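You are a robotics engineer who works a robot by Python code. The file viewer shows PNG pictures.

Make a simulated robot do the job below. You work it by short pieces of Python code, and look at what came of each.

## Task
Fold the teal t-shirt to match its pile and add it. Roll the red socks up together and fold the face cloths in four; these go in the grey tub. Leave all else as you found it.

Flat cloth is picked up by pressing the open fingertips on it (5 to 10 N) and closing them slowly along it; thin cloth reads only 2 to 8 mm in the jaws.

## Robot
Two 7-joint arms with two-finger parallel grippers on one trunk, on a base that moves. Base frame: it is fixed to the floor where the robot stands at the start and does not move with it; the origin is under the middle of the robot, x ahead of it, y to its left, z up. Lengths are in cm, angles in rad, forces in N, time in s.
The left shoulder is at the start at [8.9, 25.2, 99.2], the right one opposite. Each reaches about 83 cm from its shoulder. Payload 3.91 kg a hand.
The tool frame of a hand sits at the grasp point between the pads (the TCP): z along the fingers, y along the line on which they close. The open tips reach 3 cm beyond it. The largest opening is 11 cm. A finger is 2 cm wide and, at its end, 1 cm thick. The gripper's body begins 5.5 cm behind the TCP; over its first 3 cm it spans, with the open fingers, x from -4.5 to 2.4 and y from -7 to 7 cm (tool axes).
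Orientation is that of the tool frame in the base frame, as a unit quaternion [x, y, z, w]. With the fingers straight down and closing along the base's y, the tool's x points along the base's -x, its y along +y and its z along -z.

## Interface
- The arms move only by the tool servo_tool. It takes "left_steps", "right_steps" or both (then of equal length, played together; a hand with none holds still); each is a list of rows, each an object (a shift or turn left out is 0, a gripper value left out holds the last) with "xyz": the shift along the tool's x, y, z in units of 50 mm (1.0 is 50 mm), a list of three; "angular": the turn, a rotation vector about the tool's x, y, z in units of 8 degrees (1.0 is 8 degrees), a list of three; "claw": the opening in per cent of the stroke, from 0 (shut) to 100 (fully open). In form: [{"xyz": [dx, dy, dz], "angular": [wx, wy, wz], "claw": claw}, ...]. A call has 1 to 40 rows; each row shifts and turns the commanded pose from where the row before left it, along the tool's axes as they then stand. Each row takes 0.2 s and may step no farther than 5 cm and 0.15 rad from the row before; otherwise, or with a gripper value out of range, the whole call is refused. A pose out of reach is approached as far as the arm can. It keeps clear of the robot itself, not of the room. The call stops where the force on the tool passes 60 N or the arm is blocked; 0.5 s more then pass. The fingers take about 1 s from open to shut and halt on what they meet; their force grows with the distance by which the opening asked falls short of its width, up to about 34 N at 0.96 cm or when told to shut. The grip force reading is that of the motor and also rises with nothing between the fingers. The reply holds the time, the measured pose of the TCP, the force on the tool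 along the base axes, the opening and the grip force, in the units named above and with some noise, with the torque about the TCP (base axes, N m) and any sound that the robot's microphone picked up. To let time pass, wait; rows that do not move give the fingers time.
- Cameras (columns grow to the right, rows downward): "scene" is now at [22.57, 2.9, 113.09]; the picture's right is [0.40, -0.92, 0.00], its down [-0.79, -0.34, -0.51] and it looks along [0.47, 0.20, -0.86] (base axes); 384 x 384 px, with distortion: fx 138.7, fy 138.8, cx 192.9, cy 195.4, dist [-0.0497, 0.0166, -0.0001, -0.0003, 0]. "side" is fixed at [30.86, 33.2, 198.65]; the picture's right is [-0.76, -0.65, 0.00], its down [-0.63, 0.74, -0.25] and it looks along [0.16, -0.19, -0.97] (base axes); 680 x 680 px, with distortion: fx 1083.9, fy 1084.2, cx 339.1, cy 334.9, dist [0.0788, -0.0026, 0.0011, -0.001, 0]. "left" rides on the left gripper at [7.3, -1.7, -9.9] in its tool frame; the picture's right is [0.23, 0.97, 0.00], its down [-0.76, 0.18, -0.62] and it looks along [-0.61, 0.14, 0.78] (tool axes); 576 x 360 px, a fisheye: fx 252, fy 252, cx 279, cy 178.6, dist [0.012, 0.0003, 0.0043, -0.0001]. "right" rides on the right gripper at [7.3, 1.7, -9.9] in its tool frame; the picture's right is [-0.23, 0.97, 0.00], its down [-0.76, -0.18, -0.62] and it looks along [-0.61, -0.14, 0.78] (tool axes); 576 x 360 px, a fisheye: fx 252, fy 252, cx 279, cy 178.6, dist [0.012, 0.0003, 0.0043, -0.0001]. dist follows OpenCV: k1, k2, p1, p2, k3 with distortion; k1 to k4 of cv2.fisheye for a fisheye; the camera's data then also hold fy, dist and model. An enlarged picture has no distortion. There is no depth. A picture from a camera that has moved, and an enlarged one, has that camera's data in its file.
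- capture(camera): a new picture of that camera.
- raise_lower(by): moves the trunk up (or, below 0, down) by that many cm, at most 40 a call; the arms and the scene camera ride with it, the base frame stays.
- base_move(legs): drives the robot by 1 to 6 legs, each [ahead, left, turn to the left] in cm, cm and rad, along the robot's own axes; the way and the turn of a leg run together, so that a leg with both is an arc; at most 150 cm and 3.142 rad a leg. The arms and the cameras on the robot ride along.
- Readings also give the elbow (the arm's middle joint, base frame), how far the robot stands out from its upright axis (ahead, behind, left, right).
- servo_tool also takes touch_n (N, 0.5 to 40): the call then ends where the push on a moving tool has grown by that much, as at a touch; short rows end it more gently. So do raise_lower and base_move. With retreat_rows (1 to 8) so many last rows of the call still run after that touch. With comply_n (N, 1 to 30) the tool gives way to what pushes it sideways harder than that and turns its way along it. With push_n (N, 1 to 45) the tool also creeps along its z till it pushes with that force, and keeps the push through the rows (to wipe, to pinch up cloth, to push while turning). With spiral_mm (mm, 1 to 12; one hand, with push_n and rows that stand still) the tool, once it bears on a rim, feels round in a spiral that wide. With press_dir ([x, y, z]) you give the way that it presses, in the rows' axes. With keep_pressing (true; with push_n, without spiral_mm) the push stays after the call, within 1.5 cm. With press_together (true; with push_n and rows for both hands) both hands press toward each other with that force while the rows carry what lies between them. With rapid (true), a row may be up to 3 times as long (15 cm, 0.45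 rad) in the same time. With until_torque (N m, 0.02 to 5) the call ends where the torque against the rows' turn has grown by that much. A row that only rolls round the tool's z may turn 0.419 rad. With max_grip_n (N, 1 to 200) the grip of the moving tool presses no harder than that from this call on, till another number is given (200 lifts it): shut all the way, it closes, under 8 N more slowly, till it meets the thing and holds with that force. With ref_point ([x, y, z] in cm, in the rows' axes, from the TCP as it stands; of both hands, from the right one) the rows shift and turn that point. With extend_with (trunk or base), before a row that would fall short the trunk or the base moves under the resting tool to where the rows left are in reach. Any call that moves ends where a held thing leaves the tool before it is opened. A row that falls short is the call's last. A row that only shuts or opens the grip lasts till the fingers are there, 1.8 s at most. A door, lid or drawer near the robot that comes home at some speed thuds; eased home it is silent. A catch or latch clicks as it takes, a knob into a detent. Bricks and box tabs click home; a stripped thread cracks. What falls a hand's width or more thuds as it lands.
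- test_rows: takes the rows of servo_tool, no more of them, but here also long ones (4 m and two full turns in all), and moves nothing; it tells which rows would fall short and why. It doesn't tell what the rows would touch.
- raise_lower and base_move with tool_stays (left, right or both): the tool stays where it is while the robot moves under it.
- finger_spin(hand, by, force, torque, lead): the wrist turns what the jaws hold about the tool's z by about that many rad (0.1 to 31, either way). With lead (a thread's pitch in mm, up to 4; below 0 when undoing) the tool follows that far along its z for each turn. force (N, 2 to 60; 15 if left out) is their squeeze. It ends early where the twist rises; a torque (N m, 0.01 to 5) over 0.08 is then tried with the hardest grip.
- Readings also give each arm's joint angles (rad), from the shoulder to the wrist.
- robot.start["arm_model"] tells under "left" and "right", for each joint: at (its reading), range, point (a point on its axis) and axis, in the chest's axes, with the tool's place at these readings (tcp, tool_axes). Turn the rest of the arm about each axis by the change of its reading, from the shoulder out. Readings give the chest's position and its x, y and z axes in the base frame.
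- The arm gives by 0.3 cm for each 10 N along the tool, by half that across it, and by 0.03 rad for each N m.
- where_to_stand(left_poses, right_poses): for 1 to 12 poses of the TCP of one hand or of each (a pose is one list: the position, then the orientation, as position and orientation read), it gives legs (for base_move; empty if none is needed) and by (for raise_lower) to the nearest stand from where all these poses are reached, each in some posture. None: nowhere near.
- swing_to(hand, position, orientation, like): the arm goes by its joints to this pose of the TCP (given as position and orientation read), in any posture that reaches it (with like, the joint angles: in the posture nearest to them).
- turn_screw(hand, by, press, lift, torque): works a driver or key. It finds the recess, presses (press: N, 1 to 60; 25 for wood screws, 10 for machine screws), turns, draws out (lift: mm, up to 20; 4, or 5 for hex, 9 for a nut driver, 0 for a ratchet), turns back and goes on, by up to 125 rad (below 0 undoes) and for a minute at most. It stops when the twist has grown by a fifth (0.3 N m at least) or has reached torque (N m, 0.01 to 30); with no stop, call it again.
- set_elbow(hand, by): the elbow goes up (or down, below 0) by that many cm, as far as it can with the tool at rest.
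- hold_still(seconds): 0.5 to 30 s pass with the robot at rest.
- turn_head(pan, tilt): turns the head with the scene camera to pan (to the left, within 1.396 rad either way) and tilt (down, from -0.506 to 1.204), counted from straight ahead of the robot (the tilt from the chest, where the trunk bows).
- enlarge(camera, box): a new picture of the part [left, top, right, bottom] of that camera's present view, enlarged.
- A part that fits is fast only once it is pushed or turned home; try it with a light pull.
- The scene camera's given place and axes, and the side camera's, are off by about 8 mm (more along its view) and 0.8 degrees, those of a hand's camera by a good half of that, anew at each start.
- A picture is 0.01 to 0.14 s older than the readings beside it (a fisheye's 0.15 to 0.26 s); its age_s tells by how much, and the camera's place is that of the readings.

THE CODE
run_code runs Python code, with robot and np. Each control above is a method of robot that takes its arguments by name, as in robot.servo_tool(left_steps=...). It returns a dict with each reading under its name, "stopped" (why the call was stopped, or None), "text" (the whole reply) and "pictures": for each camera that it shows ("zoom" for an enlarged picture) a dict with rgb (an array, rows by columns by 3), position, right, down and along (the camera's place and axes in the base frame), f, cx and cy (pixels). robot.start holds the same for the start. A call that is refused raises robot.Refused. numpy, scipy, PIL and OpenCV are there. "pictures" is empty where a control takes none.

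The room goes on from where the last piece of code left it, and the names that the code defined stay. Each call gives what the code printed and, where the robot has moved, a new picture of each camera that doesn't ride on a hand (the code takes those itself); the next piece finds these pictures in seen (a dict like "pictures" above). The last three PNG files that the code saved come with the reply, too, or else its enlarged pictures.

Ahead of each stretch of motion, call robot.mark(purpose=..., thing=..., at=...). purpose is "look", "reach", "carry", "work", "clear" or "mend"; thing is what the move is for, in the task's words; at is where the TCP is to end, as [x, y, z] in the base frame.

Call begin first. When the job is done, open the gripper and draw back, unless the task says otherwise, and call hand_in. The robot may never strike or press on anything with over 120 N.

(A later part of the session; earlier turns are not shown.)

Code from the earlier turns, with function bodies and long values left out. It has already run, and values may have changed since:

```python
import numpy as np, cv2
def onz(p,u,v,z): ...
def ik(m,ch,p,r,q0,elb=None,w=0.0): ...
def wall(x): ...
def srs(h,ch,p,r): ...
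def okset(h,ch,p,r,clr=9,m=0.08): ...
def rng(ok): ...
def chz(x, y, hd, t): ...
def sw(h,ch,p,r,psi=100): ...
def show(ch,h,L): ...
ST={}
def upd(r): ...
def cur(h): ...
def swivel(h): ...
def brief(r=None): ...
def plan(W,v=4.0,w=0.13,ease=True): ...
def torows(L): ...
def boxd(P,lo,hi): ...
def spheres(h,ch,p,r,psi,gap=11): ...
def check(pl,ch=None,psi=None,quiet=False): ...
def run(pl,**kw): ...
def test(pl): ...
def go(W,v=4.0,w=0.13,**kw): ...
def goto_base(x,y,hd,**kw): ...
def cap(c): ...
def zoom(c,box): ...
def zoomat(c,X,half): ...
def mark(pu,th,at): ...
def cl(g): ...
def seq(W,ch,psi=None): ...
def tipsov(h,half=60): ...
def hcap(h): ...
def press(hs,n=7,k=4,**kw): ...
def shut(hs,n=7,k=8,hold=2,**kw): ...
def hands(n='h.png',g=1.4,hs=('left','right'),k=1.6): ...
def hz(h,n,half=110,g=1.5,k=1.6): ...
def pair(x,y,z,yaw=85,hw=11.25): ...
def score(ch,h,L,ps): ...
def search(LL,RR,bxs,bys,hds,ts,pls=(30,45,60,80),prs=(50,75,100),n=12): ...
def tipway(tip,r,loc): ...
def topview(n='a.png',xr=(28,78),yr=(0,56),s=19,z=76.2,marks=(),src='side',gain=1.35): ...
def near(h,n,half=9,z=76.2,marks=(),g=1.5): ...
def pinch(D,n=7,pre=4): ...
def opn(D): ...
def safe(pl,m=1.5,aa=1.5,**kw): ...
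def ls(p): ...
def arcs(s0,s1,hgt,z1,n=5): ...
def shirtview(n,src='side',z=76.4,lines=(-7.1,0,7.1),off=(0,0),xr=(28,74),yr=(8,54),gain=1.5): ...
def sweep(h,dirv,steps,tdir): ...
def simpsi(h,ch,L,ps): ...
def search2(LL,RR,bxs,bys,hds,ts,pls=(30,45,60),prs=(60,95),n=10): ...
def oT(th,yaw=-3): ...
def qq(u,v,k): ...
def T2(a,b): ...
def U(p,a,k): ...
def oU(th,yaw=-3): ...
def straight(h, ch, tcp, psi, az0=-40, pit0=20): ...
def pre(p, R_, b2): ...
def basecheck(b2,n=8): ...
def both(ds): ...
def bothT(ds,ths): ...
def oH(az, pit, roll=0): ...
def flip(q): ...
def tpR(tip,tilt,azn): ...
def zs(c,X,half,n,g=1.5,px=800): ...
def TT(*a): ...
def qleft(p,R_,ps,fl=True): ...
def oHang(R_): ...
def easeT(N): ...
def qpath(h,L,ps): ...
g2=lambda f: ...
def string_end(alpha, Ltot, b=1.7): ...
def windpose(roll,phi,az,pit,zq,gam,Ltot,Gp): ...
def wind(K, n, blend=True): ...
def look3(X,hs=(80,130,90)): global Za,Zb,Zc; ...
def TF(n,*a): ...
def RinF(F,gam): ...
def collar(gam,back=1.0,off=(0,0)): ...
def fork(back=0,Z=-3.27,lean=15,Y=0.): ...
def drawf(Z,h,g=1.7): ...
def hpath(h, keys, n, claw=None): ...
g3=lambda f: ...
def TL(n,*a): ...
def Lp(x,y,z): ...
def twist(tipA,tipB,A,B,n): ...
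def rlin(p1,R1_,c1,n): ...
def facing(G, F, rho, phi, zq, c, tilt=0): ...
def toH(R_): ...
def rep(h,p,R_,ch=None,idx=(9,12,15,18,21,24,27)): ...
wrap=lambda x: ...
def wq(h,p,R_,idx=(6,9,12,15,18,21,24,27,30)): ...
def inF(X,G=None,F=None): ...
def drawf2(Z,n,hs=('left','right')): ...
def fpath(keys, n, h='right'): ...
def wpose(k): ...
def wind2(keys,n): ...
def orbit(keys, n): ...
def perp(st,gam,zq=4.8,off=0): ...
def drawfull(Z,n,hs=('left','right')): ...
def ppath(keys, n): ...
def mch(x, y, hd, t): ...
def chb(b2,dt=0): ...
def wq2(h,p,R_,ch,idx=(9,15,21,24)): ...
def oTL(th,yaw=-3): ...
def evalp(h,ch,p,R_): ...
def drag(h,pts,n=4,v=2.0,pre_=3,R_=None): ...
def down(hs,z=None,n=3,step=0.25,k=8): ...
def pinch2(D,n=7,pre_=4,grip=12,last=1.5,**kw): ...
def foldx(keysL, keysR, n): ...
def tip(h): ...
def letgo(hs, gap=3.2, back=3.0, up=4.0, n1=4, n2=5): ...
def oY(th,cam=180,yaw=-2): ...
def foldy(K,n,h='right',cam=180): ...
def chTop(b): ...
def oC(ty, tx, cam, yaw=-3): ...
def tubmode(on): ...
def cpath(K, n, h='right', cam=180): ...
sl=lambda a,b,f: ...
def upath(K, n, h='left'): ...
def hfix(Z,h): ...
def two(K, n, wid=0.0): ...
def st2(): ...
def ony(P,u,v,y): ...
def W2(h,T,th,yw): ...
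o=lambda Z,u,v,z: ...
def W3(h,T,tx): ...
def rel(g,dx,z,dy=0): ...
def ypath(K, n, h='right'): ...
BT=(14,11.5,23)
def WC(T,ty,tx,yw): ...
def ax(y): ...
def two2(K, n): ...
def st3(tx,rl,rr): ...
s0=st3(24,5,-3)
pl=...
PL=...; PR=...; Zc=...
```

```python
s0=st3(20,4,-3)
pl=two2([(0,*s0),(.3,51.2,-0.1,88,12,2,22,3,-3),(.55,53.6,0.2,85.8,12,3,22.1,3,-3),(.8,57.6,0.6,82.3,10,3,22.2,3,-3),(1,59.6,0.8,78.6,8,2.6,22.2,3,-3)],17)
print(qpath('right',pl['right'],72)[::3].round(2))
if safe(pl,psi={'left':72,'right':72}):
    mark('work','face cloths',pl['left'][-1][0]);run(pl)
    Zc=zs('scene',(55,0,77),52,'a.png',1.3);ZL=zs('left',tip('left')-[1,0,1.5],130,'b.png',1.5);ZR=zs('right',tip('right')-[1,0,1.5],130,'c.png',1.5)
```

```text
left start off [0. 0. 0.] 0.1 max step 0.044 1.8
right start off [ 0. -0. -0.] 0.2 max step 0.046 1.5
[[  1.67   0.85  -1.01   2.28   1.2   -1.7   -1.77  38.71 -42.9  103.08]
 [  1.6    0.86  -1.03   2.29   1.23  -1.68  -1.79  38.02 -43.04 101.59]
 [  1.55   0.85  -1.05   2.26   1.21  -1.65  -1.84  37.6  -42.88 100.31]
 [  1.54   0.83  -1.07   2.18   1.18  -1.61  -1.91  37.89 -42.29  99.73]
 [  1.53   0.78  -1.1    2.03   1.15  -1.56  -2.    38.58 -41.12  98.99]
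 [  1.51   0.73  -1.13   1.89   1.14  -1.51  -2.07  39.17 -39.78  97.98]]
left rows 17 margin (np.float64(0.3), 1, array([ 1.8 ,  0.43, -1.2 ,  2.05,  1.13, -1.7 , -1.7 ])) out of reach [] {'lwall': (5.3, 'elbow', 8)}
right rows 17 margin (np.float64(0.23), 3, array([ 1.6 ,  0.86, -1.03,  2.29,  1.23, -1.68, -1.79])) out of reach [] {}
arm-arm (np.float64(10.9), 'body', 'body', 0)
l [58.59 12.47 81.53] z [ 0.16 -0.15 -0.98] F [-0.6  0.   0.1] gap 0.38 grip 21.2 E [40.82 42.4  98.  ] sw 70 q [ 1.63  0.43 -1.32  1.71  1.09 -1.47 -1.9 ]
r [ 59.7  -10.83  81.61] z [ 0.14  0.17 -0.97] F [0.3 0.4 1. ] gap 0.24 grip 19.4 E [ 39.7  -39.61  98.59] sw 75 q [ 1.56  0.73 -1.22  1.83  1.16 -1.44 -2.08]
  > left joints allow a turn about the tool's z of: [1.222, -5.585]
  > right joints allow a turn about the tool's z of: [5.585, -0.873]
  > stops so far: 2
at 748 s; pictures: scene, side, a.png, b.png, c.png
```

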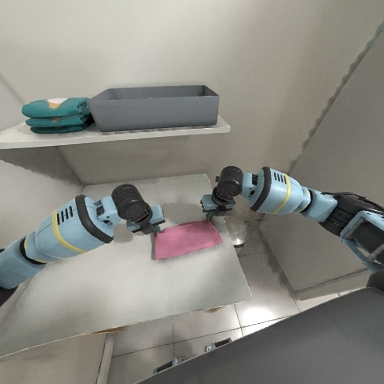

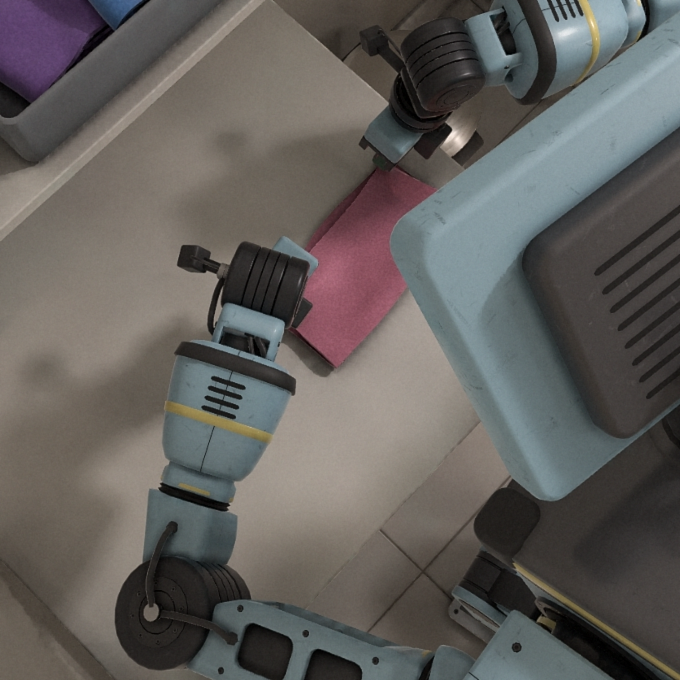

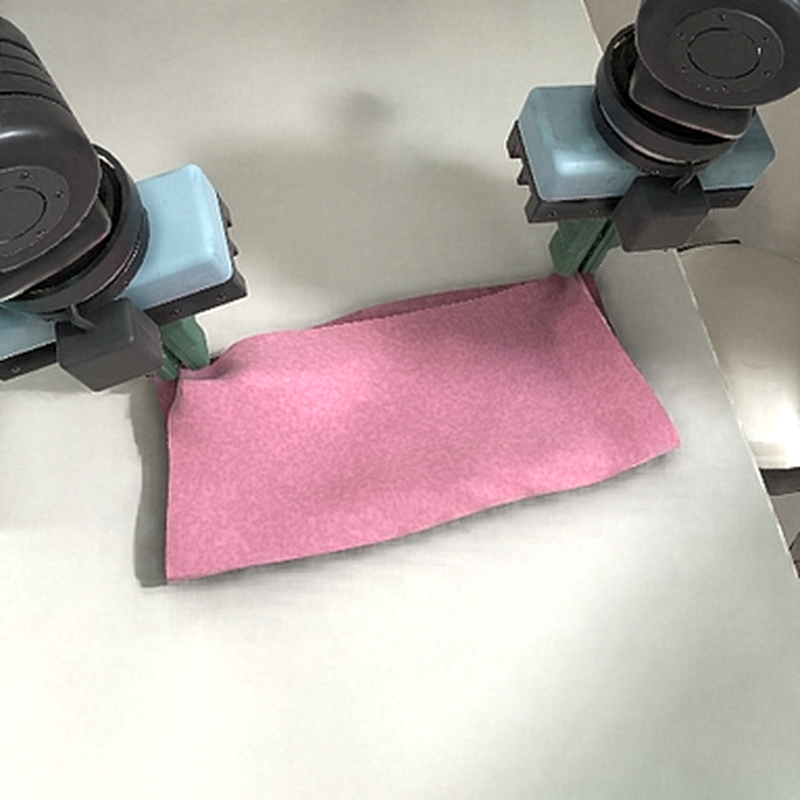

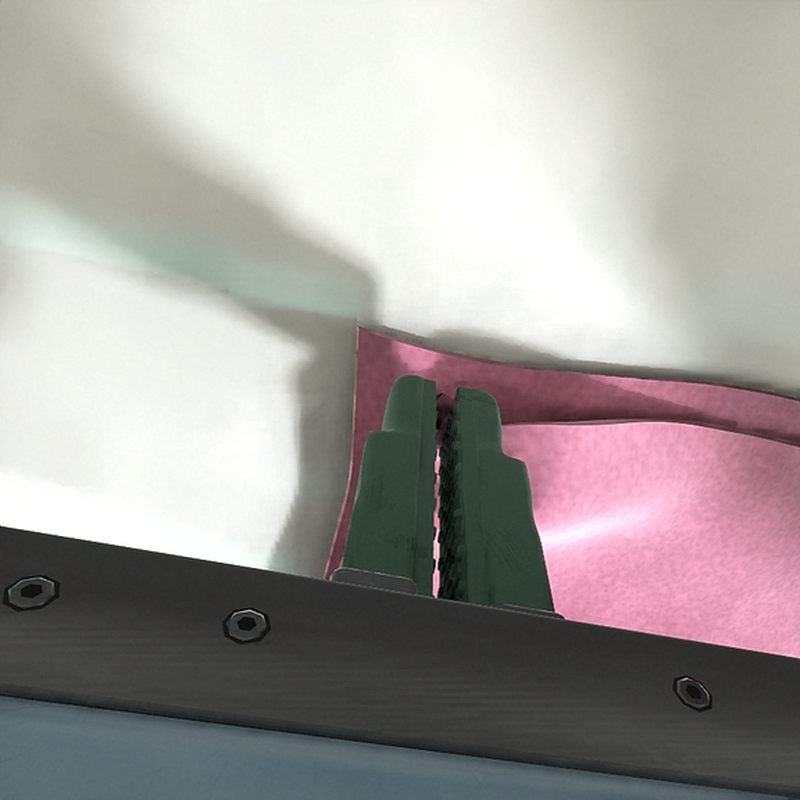

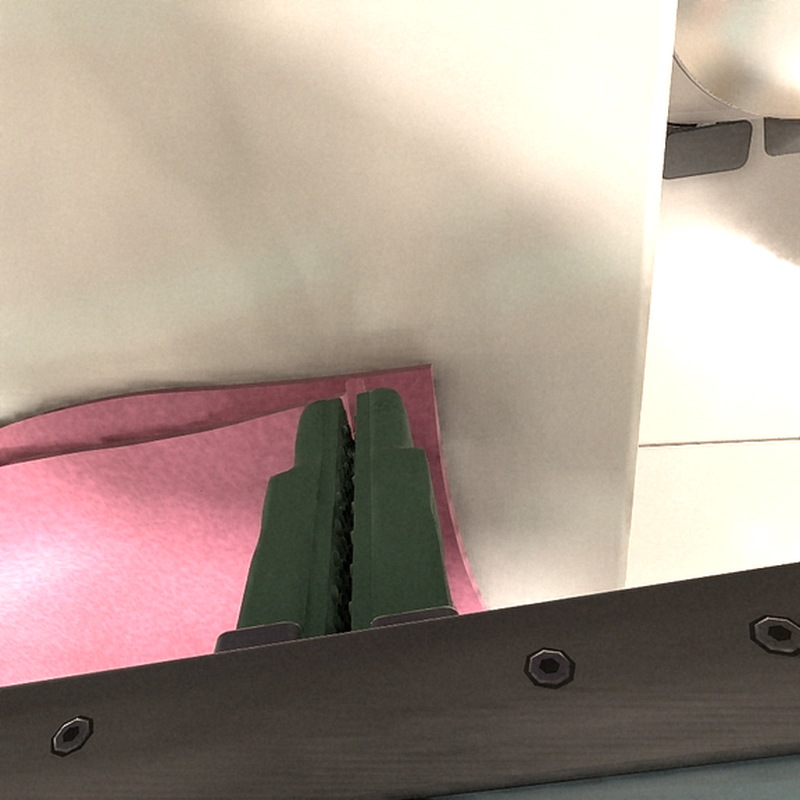

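```python
print('L bottom corner',o(ZL,358,327,76.4),'edge',o(ZL,520,368,76.4),o(ZL,780,392,76.4),'top edge',o(ZL,520,424,77.8),o(ZL,660,421,77.4),o(ZL,790,440,76.8),tip('left'))
print('R bottom corner',o(ZR,432,365,76.4),'edge',o(ZR,200,388,76.4),o(ZR,30,413,76.4),'top edge',o(ZR,355,380,78.8),o(ZR,200,432,77.3),o(ZR,30,459,76.8),tip('right'))
S_=cap('side');print('fold left end',onz(S_,334,367,77.6))
```

```text
L bottom corner [60.4 14.  76.4] edge [60.4  9.3 76.4] [61.7  0.6 76.4] top edge [59.3  9.4 77.8] [60.2  5.  77.4] [60.4 -0.5 76.8] [59.06 12.01 78.6 ]
R bottom corner [ 60.9 -11.9  76.4] edge [61.2 -5.1 76.4] [61.2  1.2 76.4] top edge [ 61.5 -10.5  78.8] [60.2 -5.1 77.3] [59.8  1.7 76.8] [ 60.12 -10.31  78.69]
fold left end [48.78 13.12 77.6 ]
at 748 s; pictures: none, as the robot has not moved
```

```python
out={}
for h,s,dx in(('left',1,0.65),('right',-1,0.15)):
    p,R_=cur(h);g0=ST[h+'_finger_gap'];yv=R_.apply([0,1,0]);yv=yv*np.sign(yv[1]*s);L=[(p,R_,0.)]
    d=np.array([dx,0.2+0.1*s,-0.8]);L+=[(p+d*0.5,R_,0.),(p+d,R_,0.)];p=p+d
    for g,dz in[(1.5,0.1),(2.6,0.3),(3.6,0.8),(4.0,2.0),(4.2,3.4),(4.2,4.4)]: L.append((p+yv*(g-g0)/2*0.8+[0,0,dz],R_,cl(g)))
    out[h]=L
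if safe(out,psi={'left':72,'right':75}):
    mark('clear','face cloths',out['left'][-1][0]);run(out)
    Zc=zs('scene',(55,0,77),52,'a.png',1.3)
    ZL=zs('left',(56,11,77),130,'b.png',1.5);ZR=zs('right',(56,-9,77),130,'c.png',1.5)
```

```text
left rows 8 margin (np.float64(0.48), 8, array([ 1.66,  0.47, -1.26,  1.74,  1.14, -1.53, -1.92])) out of reach [] {'lwall': (5.5, 'elbow', 8)}
right rows 8 margin (np.float64(0.54), 8, array([ 1.63,  0.78, -1.22,  1.86,  1.24, -1.46, -2.09])) out of reach [] {}
arm-arm (np.float64(11.7), 'body', 'body', 0)
l [59.2  14.25 84.93] z [ 0.15 -0.15 -0.98] F [-0.6  0.  -0.4] gap 4.32 grip 0.1 E [40.9  43.61 99.6 ] sw 70 q [ 1.67  0.47 -1.27  1.74  1.16 -1.52 -1.92]
r [ 59.96 -12.26  84.96] z [ 0.14  0.17 -0.98] F [0.1 0.2 0.8] gap 4.02 grip 0.0 E [ 39.6  -40.58 100.1 ] sw 75 q [ 1.6   0.77 -1.18  1.86  1.22 -1.49 -2.1 ]
  > left joints allow a turn about the tool's z of: [1.047, -5.236]
  > right joints allow a turn about the tool's z of: [5.411, -0.873]
  > stops so far: 2
at 750 s; pictures: scene, side, a.png, b.png, c.png
```

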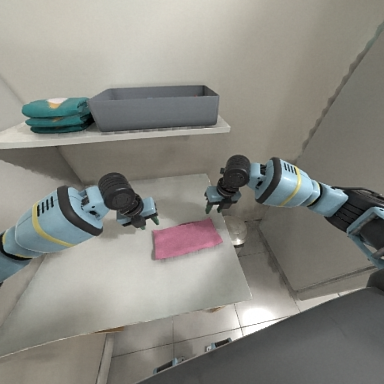

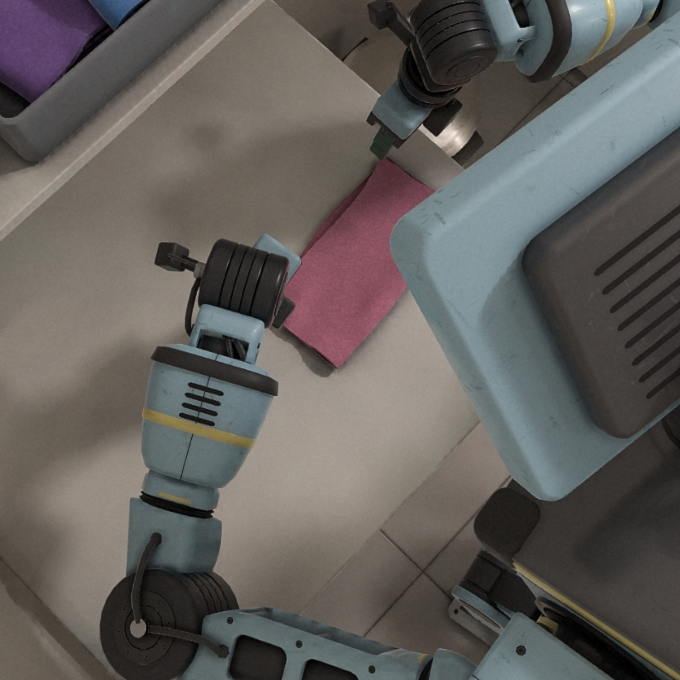

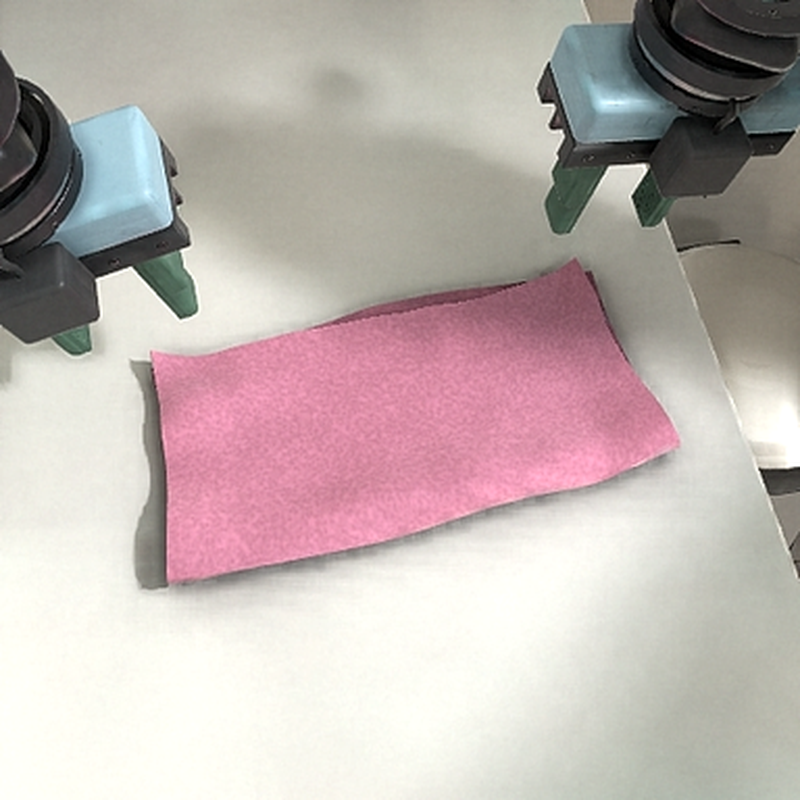

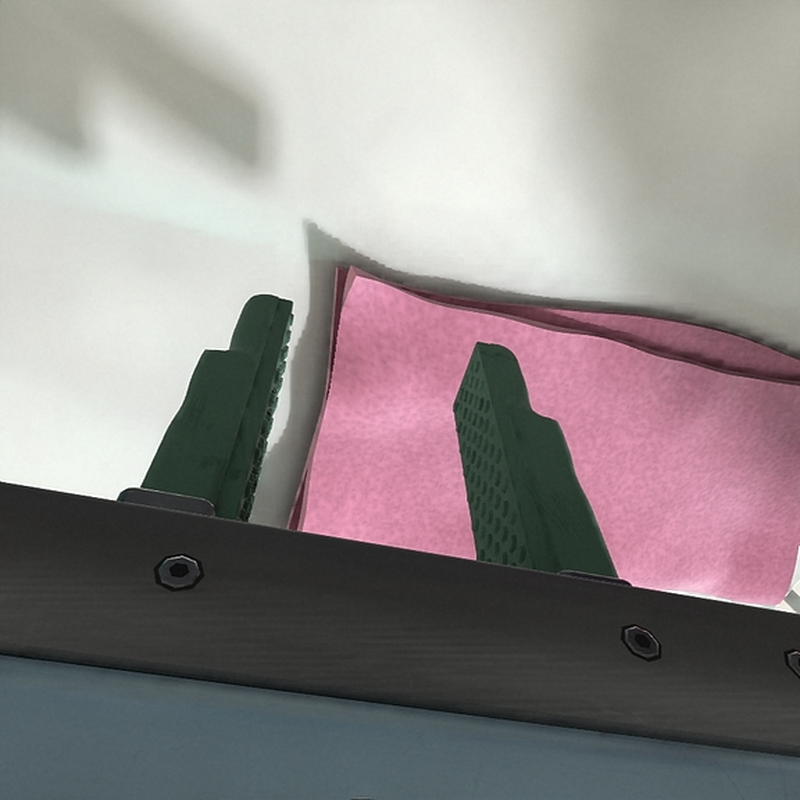

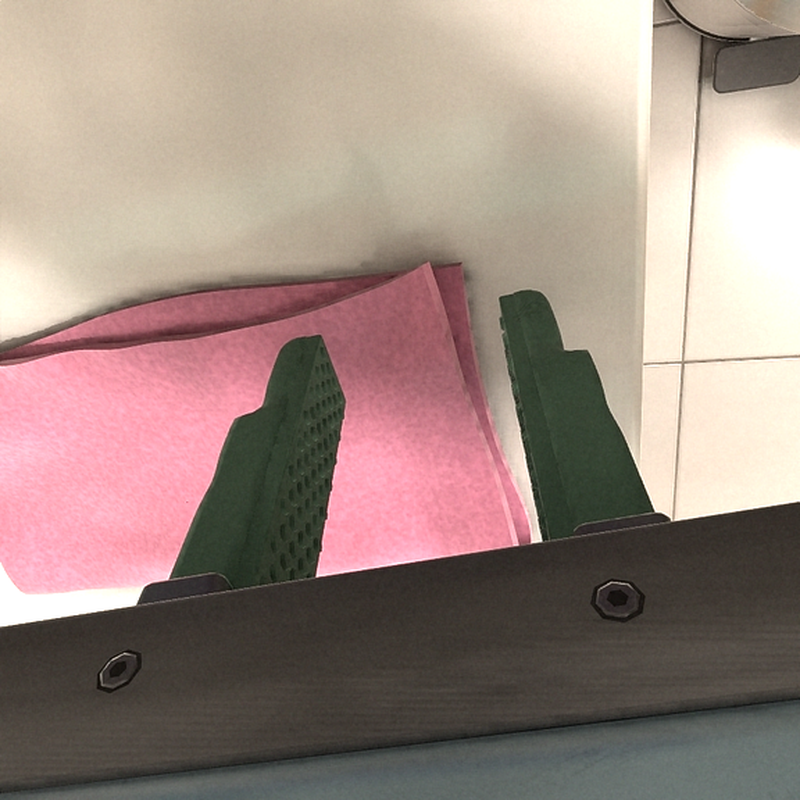

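```python
print('L side',o(ZL,335,267,76.4),o(ZL,320,420,76.4),o(ZL,288,528,76.4));print('R side',o(ZR,462,264,76.4),o(ZR,480,385,76.4),o(ZR,530,540,76.4))
RLp=oU(14);PLp=np.array([64.3,21.3,102])-RLp.apply([0,0,3])
Rr=oY(-6,180,5);Pr=np.array([55.6,11.3,82.3])
pl=plan({'left':[((60.5,17.5,94),sl(cur('left')[1],RLp,0.6),None),((62.5,20.5,102),sl(cur('left')[1],RLp,0.9),None),(PLp,RLp,None)],
         'right':[((59,-7,85.3),sl(cur('right')[1],Rr,0.25),None),((57,2,84.8),sl(cur('right')[1],Rr,0.6),None),(Pr,Rr,cl(4.3))]},v=3.0,w=0.1)
print(evalp('left',chTop(BT),PLp,RLp))
if safe(pl,psi={'left':85,'right':85}):
    mark('reach','face cloths',Pr);run(pl)
    ZR=zs('right',(55,11,77),120,'c.png',1.4);Zc=zs('scene',(55,0,77),52,'a.png',1.3)
```

```text
L side [60.3 14.1 76.4] [55.  13.2 76.4] [50.1 13.2 76.4]
R side [ 60.8 -11.9  76.4] [ 56.7 -11.8  76.4] [ 49.8 -12.6  76.4]
d55 Ey43 35..135
left rows 11 margin (np.float64(0.34), 11, array([ 2.22,  0.55, -1.41,  1.62,  1.5 , -1.67, -2.18])) out of reach [] {'shelf': (3.1, 'cam', 7), 'tub': (4.4, 'cam', 11), 'lwall': (2.8, 'elbow', 7)}
right rows 11 margin (np.float64(0.41), 11, array([ 1.88,  0.01, -1.61,  1.36,  1.36, -1.59, -1.82])) out of reach [] {}
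arm-arm (np.float64(3.7), 'body', 'wrist', 11)
l [ 63.55  21.42 104.92] z [ 0.24 -0.02 -0.97] F [-0.7 -0.1  0.1] gap 4.32 grip 0.0 E [ 42.08  45.49 113.19] sw 80 q [ 2.12  0.53 -1.26  1.62  1.42 -1.76 -2.19]
r [55.49 11.31 82.33] z [ 0.01 -0.1  -0.99] F [0.2 0.2 0.8] gap 4.32 grip 0.1 E [ 46.3 -16.2  99.5] sw 70 q [ 1.71  0.   -1.39  1.37  1.15 -1.76 -1.87]
  > left joints allow a turn about the tool's z of: [0.698, -5.236]
  > right joints allow a turn about the tool's z of: [5.061, -1.047]
  > stops so far: 2
at 753 s; pictures: scene, side, c.png, a.png
```

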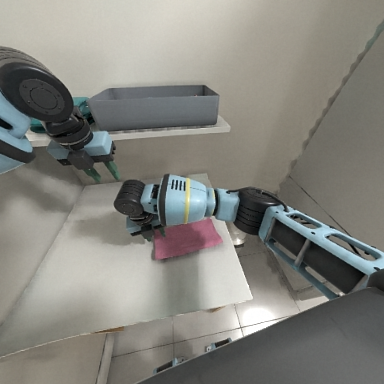

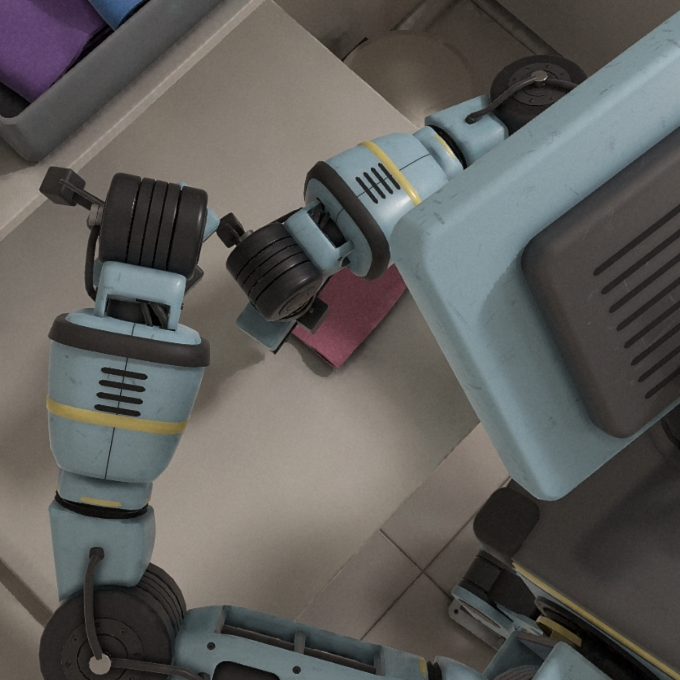

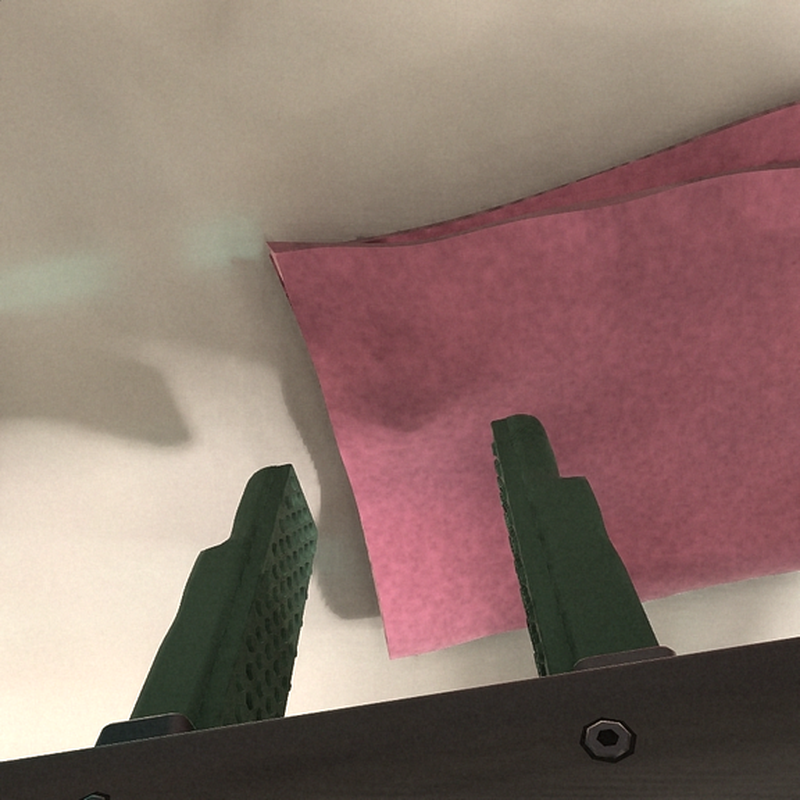

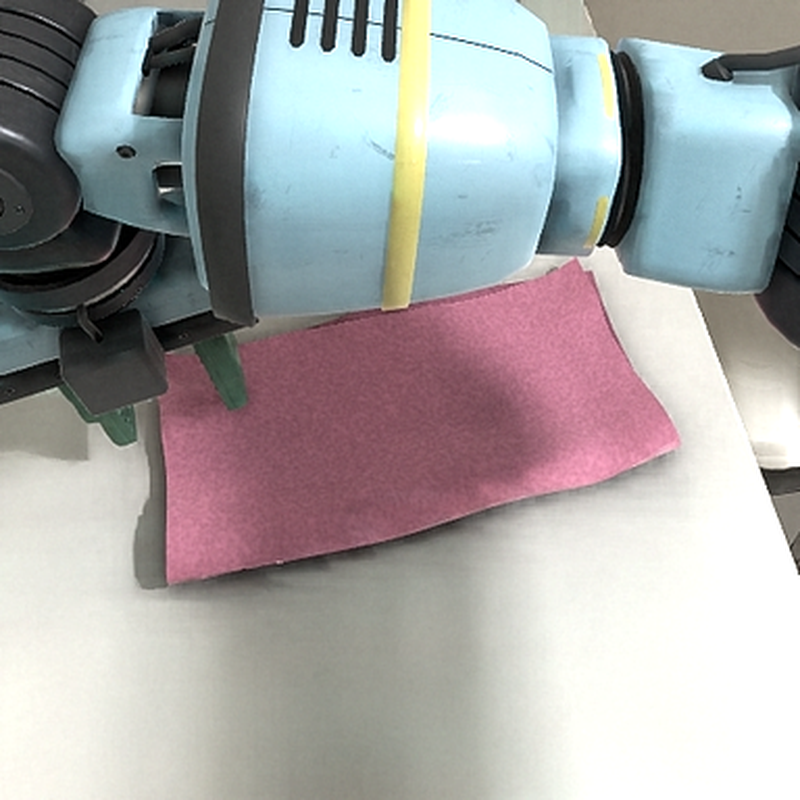

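```python
ey=onz(ZR,333/ZR['k'],415/ZR['k'],76.7);print('side',o(ZR,268,242,77),ey,o(ZR,387,657,77.6))
yo=ey[1]+0.09*(55.8-ey[0])+0.6
pR=np.array([55.8,yo-2.15+0.31,79.5]);print(pR)
pl=plan({'right':[(pR+[0,0,0.8],Rr,None),(pR,None,None)]},v=[1.0,0.4])
mark('reach','face cloths',pR);r=run(pl)
ZR=zs('right',tip('right'),110,'b.png',1.5)
mark('work','face cloths',pR);r=pinch2({'right':1},grip=24,last=2.0,pre_=3)
ZR=zs('right',tip('right'),110,'c.png',1.5);print(tip('right'))
```

```text
side [60.4 12.9 77. ] [56.27 12.39 76.7 ] [48.5 12.4 77.6]
[55.8  11.11 79.5 ]
l [ 63.53  21.41 104.88] z [ 0.24 -0.02 -0.97] F [-0.6  0.2  0.1] gap 4.32 grip 0.1 E [ 42.08  45.49 113.19] sw 80 q [ 2.12  0.53 -1.26  1.62  1.42 -1.76 -2.19]
r [55.85 11.05 79.43] z [ 0.01 -0.1  -0.99] F [0.  0.5 1.5] gap 4.32 grip 0.0 E [ 45.81 -16.21  98.3 ] sw 70 q [ 1.68  0.   -1.42  1.33  1.11 -1.71 -1.9 ]
  > right joints allow a turn about the tool's z of: [5.061, -1.047]
  > stops so far: 2
l [ 63.51  21.41 104.89] z [ 0.24 -0.02 -0.97] F [-0.7  0.2  0. ] gap 4.32 grip 0.1 E [ 42.08  45.49 113.19] sw 80 q [ 2.12  0.53 -1.26  1.62  1.42 -1.76 -2.19]
r [55.9   9.63 79.33] z [ 0.02 -0.11 -0.99] F [0.7 0.6 7.2] gap 0.86 grip 22.8 E [ 45.88 -17.7   98.11] sw 70 q [ 1.67  0.04 -1.42  1.38  1.1  -1.71 -1.9 ]
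  > right joints allow a turn about the tool's z of: [5.061, -1.047]
  > stops so far: 2
[55.96  9.31 76.35]
at 757 s; pictures: scene, side, b.png, c.png
```

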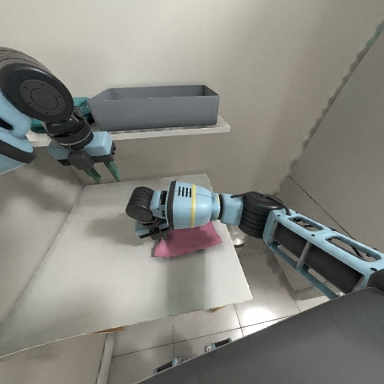

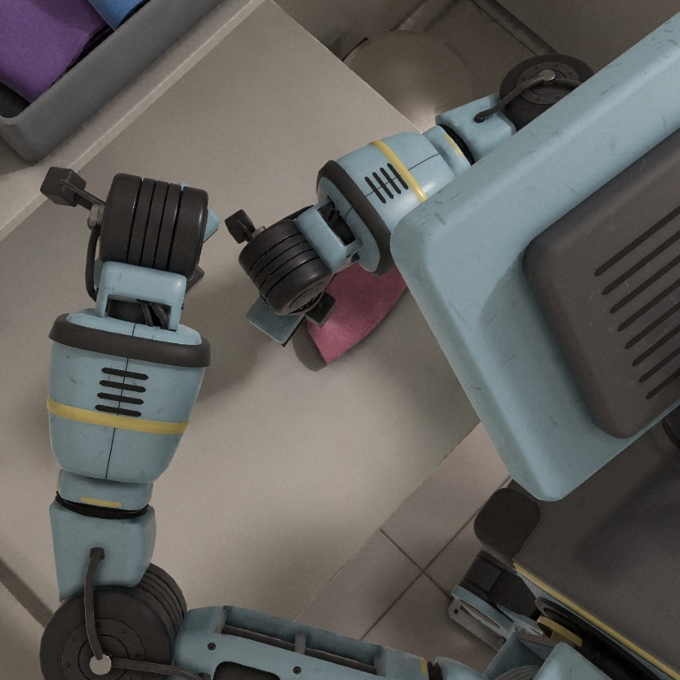

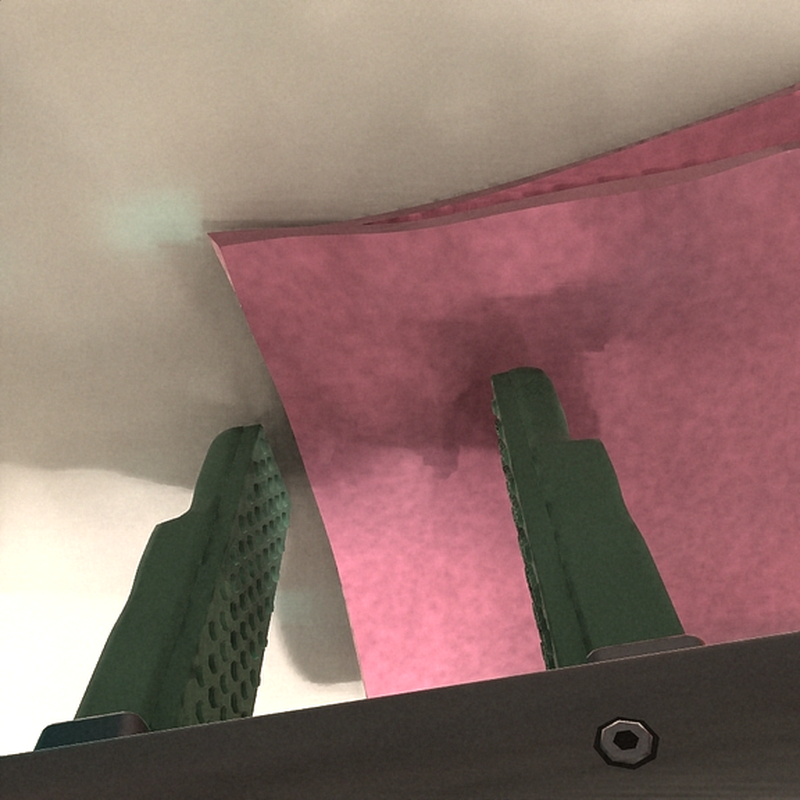

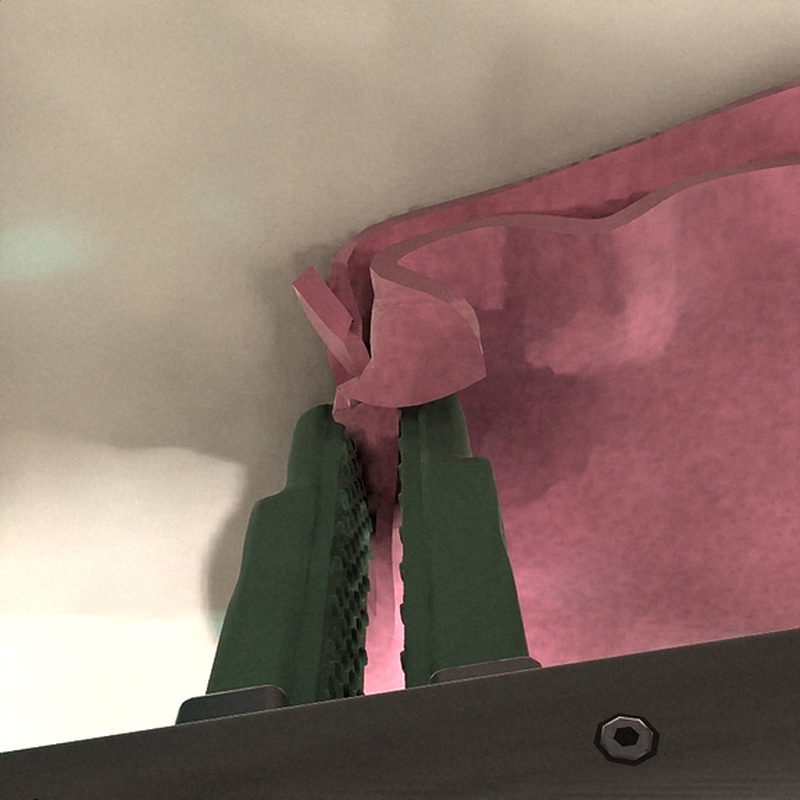

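```python
Z=zs('side',(56,0,77),16,'a.png');Z2=zs('scene',(56,0,77),16,'b.png')
T0=tip('right');print(T0.round(2),ST['right_finger_gap'])
K=[(0,*T0,-6,5),(.22,56,7.8,80.6,6,5),(.5,56.1,1.5,83.4,24,4),(.78,56.3,-4.7,82.3,44,3),(1,56.4,-8.7,79.3,57,3)]
pl=ypath(K,16)
print(safe(pl,psi={'left':90,'right':88}))
```

```text
[55.96  9.31 76.35] 0.86
right start off [-0.  0. -0.] max step 0.086
right rows 16 margin (np.float64(0.04), 16, array([ 1.53,  0.98, -1.42,  1.69,  2.26, -0.82, -2.97])) out of reach [] {'table': (4.2, 'body', 16)}
arm-arm (np.float64(5.9), 'body', 'wrist', 2)
True
at 757 s; pictures: scene, side, a.png, b.png
```

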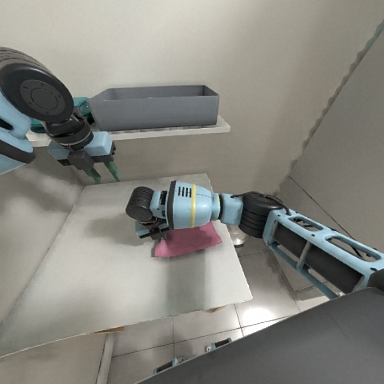

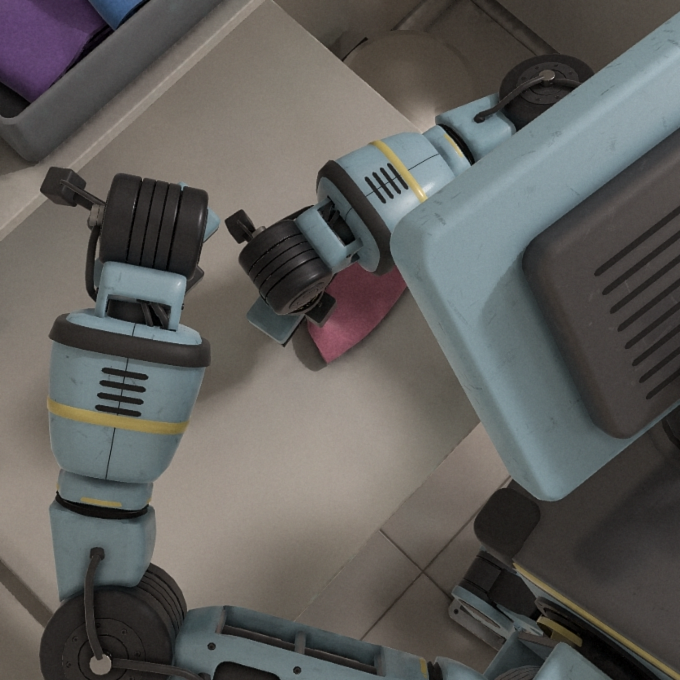

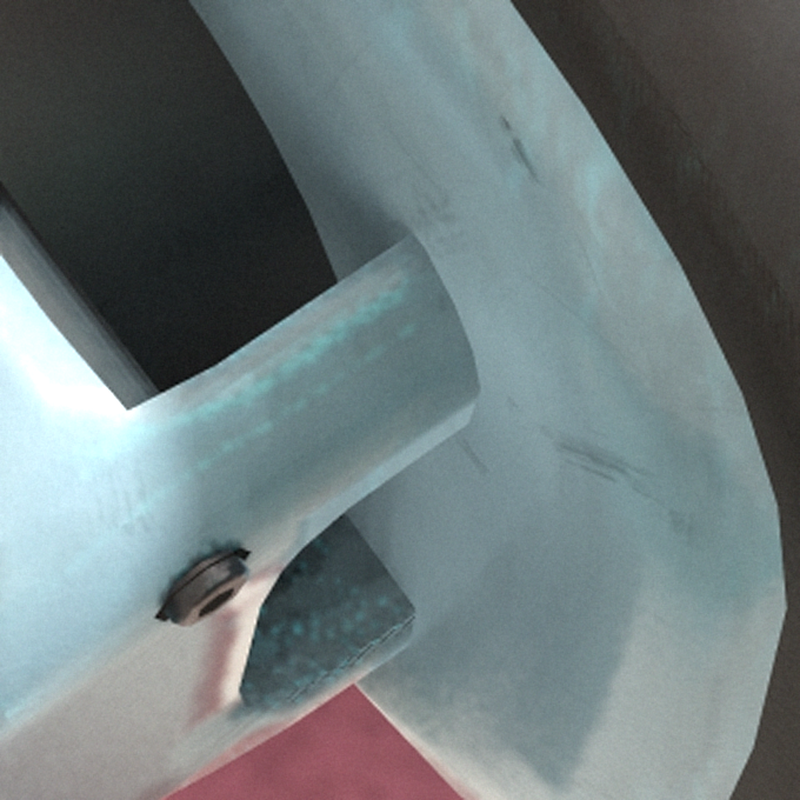

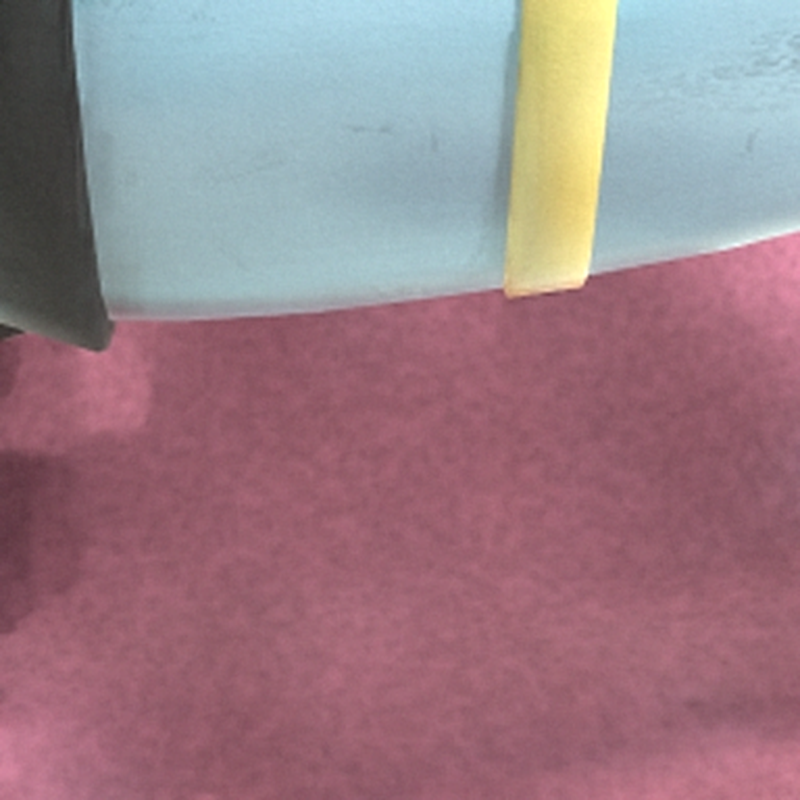

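```python
print({k:v for k,v in ST.items() if 'right' in k})
for ps in (70,80,88,96,104):
    print(ps);safe(pl,psi={'left':90,'right':ps})
print(hands('h.png',hs=('right',)))
```

```text
{'right_position': [55.9, 9.63, 79.33], 'right_orientation': [0.997, 0.047, 0.008, 0.053], 'right_ft_force': [0.7, 0.6, 7.2], 'right_ft_torque': [-0.12, 0.03, 0.02], 'right_finger_gap': 0.86, 'right_grip_force': 22.8, 'right_joint angles': [1.672, 0.045, -1.419, 1.377, 1.101, -1.712, -1.899], 'right_elbow': [45.88, -17.7, 98.11], "right joints allow a turn about the tool's z of": [5.061, -1.047], 'right_mean force': [0.22, 0.83, 7.21], 'stopped in row 7 (right hand)': "the force on the tool changed by as much as was asked; the commanded pose now lies on the row's line, as far along as the tool got", 'stopped in row 8 (right hand)': "the force on the tool changed by as much as was asked; the commanded pose now lies on the row's line, as far along as the tool got", 'stopped in row 5 (right hand)': "the force on the tool changed by as much as was asked; the commanded pose now lies on the row's line, as far along as the tool got", 'right hand out of reach, approached as far as the arm can': 'row 1 (row 1: joint 4 at its end (1 is at the shoulder); short by 0.6 cm and 0.035 rad)'}
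70
right rows 16 margin (np.float64(0.2), 16, array([ 1.15,  0.88, -0.87,  1.69,  1.94, -1.06, -2.8 ])) out of reach [] {'table': (4.2, 'body', 16)}
arm-arm (np.float64(5.9), 'body', 'wrist', 2)
80
right rows 16 margin (np.float64(0.13), 16, array([ 1.32,  0.94, -1.13,  1.69,  2.08, -0.93, -2.87])) out of reach [] {'table': (4.2, 'body', 16)}
arm-arm (np.float64(5.9), 'body', 'wrist', 2)
88
right rows 16 margin (np.float64(0.04), 16, array([ 1.53,  0.98, -1.42,  1.69,  2.26, -0.82, -2.97])) out of reach [] {'table': (4.2, 'body', 16)}
arm-arm (np.float64(5.9), 'body', 'wrist', 2)
96
right rows 16 margin (np.float64(-0.03), 16, array([ 1.64,  0.99, -1.58,  1.69,  2.36, -0.77, -3.03])) out of reach [] {'table': (4.2, 'body', 16)}
arm-arm (np.float64(5.9), 'body', 'wrist', 2)
104
right rows 16 margin (np.float64(-0.11), 15, array([ 1.9 ,  0.96, -1.9 ,  1.72,  2.53, -0.67, -3.11])) out of reach [] {'table': (4.2, 'body', 16)}
arm-arm (np.float64(5.9), 'body', 'wrist', 2)
None
at 757 s; pictures: scene, side, h.png
```

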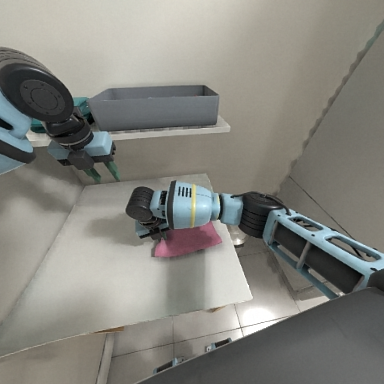

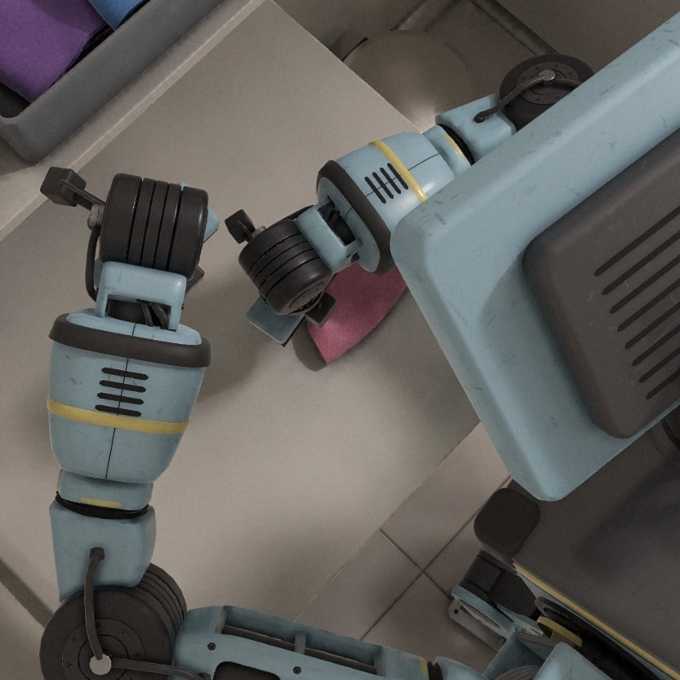

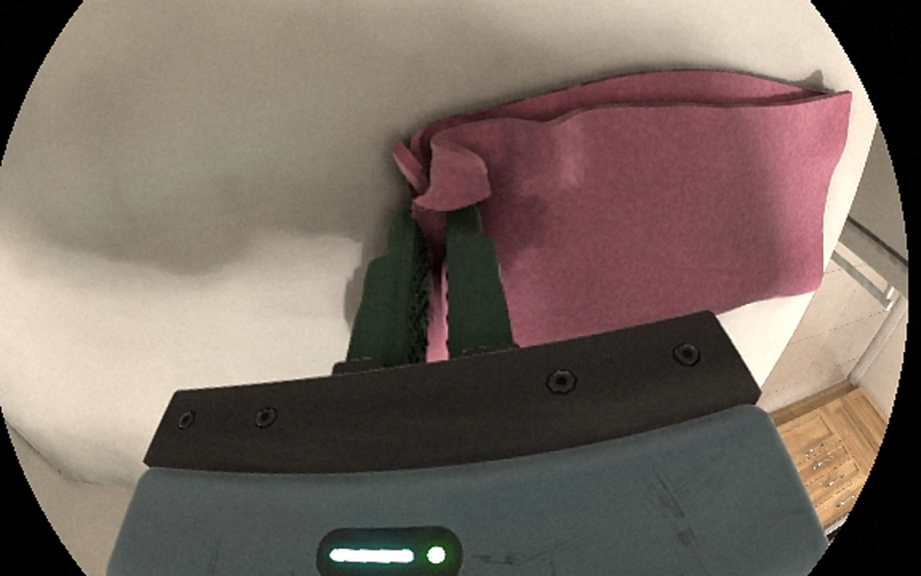

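```python
mark('work','pink face cloth: second fold',[56.3,-11.2,80.9])
r=run(pl);print(brief(r) if r is not None else '')
print(tip('right').round(2),ST['right_joint angles'])
Z2=zs('scene',(56,-5,77),14,'b.png');hands('h.png',hs=('right','left'))
```

```text
l [ 63.54  21.43 104.88] z [ 0.24 -0.02 -0.97] F [-0.8  0.1 -0.1] gap 4.32 grip 0.0 E [ 42.08  45.49 113.19] sw 80 q [ 2.12  0.53 -1.26  1.62  1.42 -1.76 -2.19]
r [ 56.44 -11.35  80.65] z [-0.04  0.84 -0.55] F [0.2 0.5 0.9] gap 0.78 grip 19.5 E [ 30.89 -43.31  92.  ] sw 65 q [ 1.07  0.84 -0.76  1.69  1.87 -1.11 -2.77]
  > right joints allow a turn about the tool's z of: [6.283, -0.175]
  > stops so far: 2
l [ 63.54  21.43 104.88] z [ 0.24 -0.02 -0.97] F [-0.8  0.1 -0.1] gap 4.32 grip 0.0 E [ 42.08  45.49 113.19] sw 80 q [ 2.12  0.53 -1.26  1.62  1.42 -1.76 -2.19]
r [ 56.44 -11.35  80.65] z [-0.04  0.84 -0.55] F [0.2 0.5 0.9] gap 0.78 grip 19.5 E [ 30.89 -43.31  92.  ] sw 65 q [ 1.07  0.84 -0.76  1.69  1.87 -1.11 -2.77]
  > right joints allow a turn about the tool's z of: [6.283, -0.175]
  > stops so far: 2
None
[56.32 -8.84 79.  ] [1.073, 0.84, -0.759, 1.691, 1.868, -1.11, -2.765]
at 761 s; pictures: scene, side, b.png, h.png
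```

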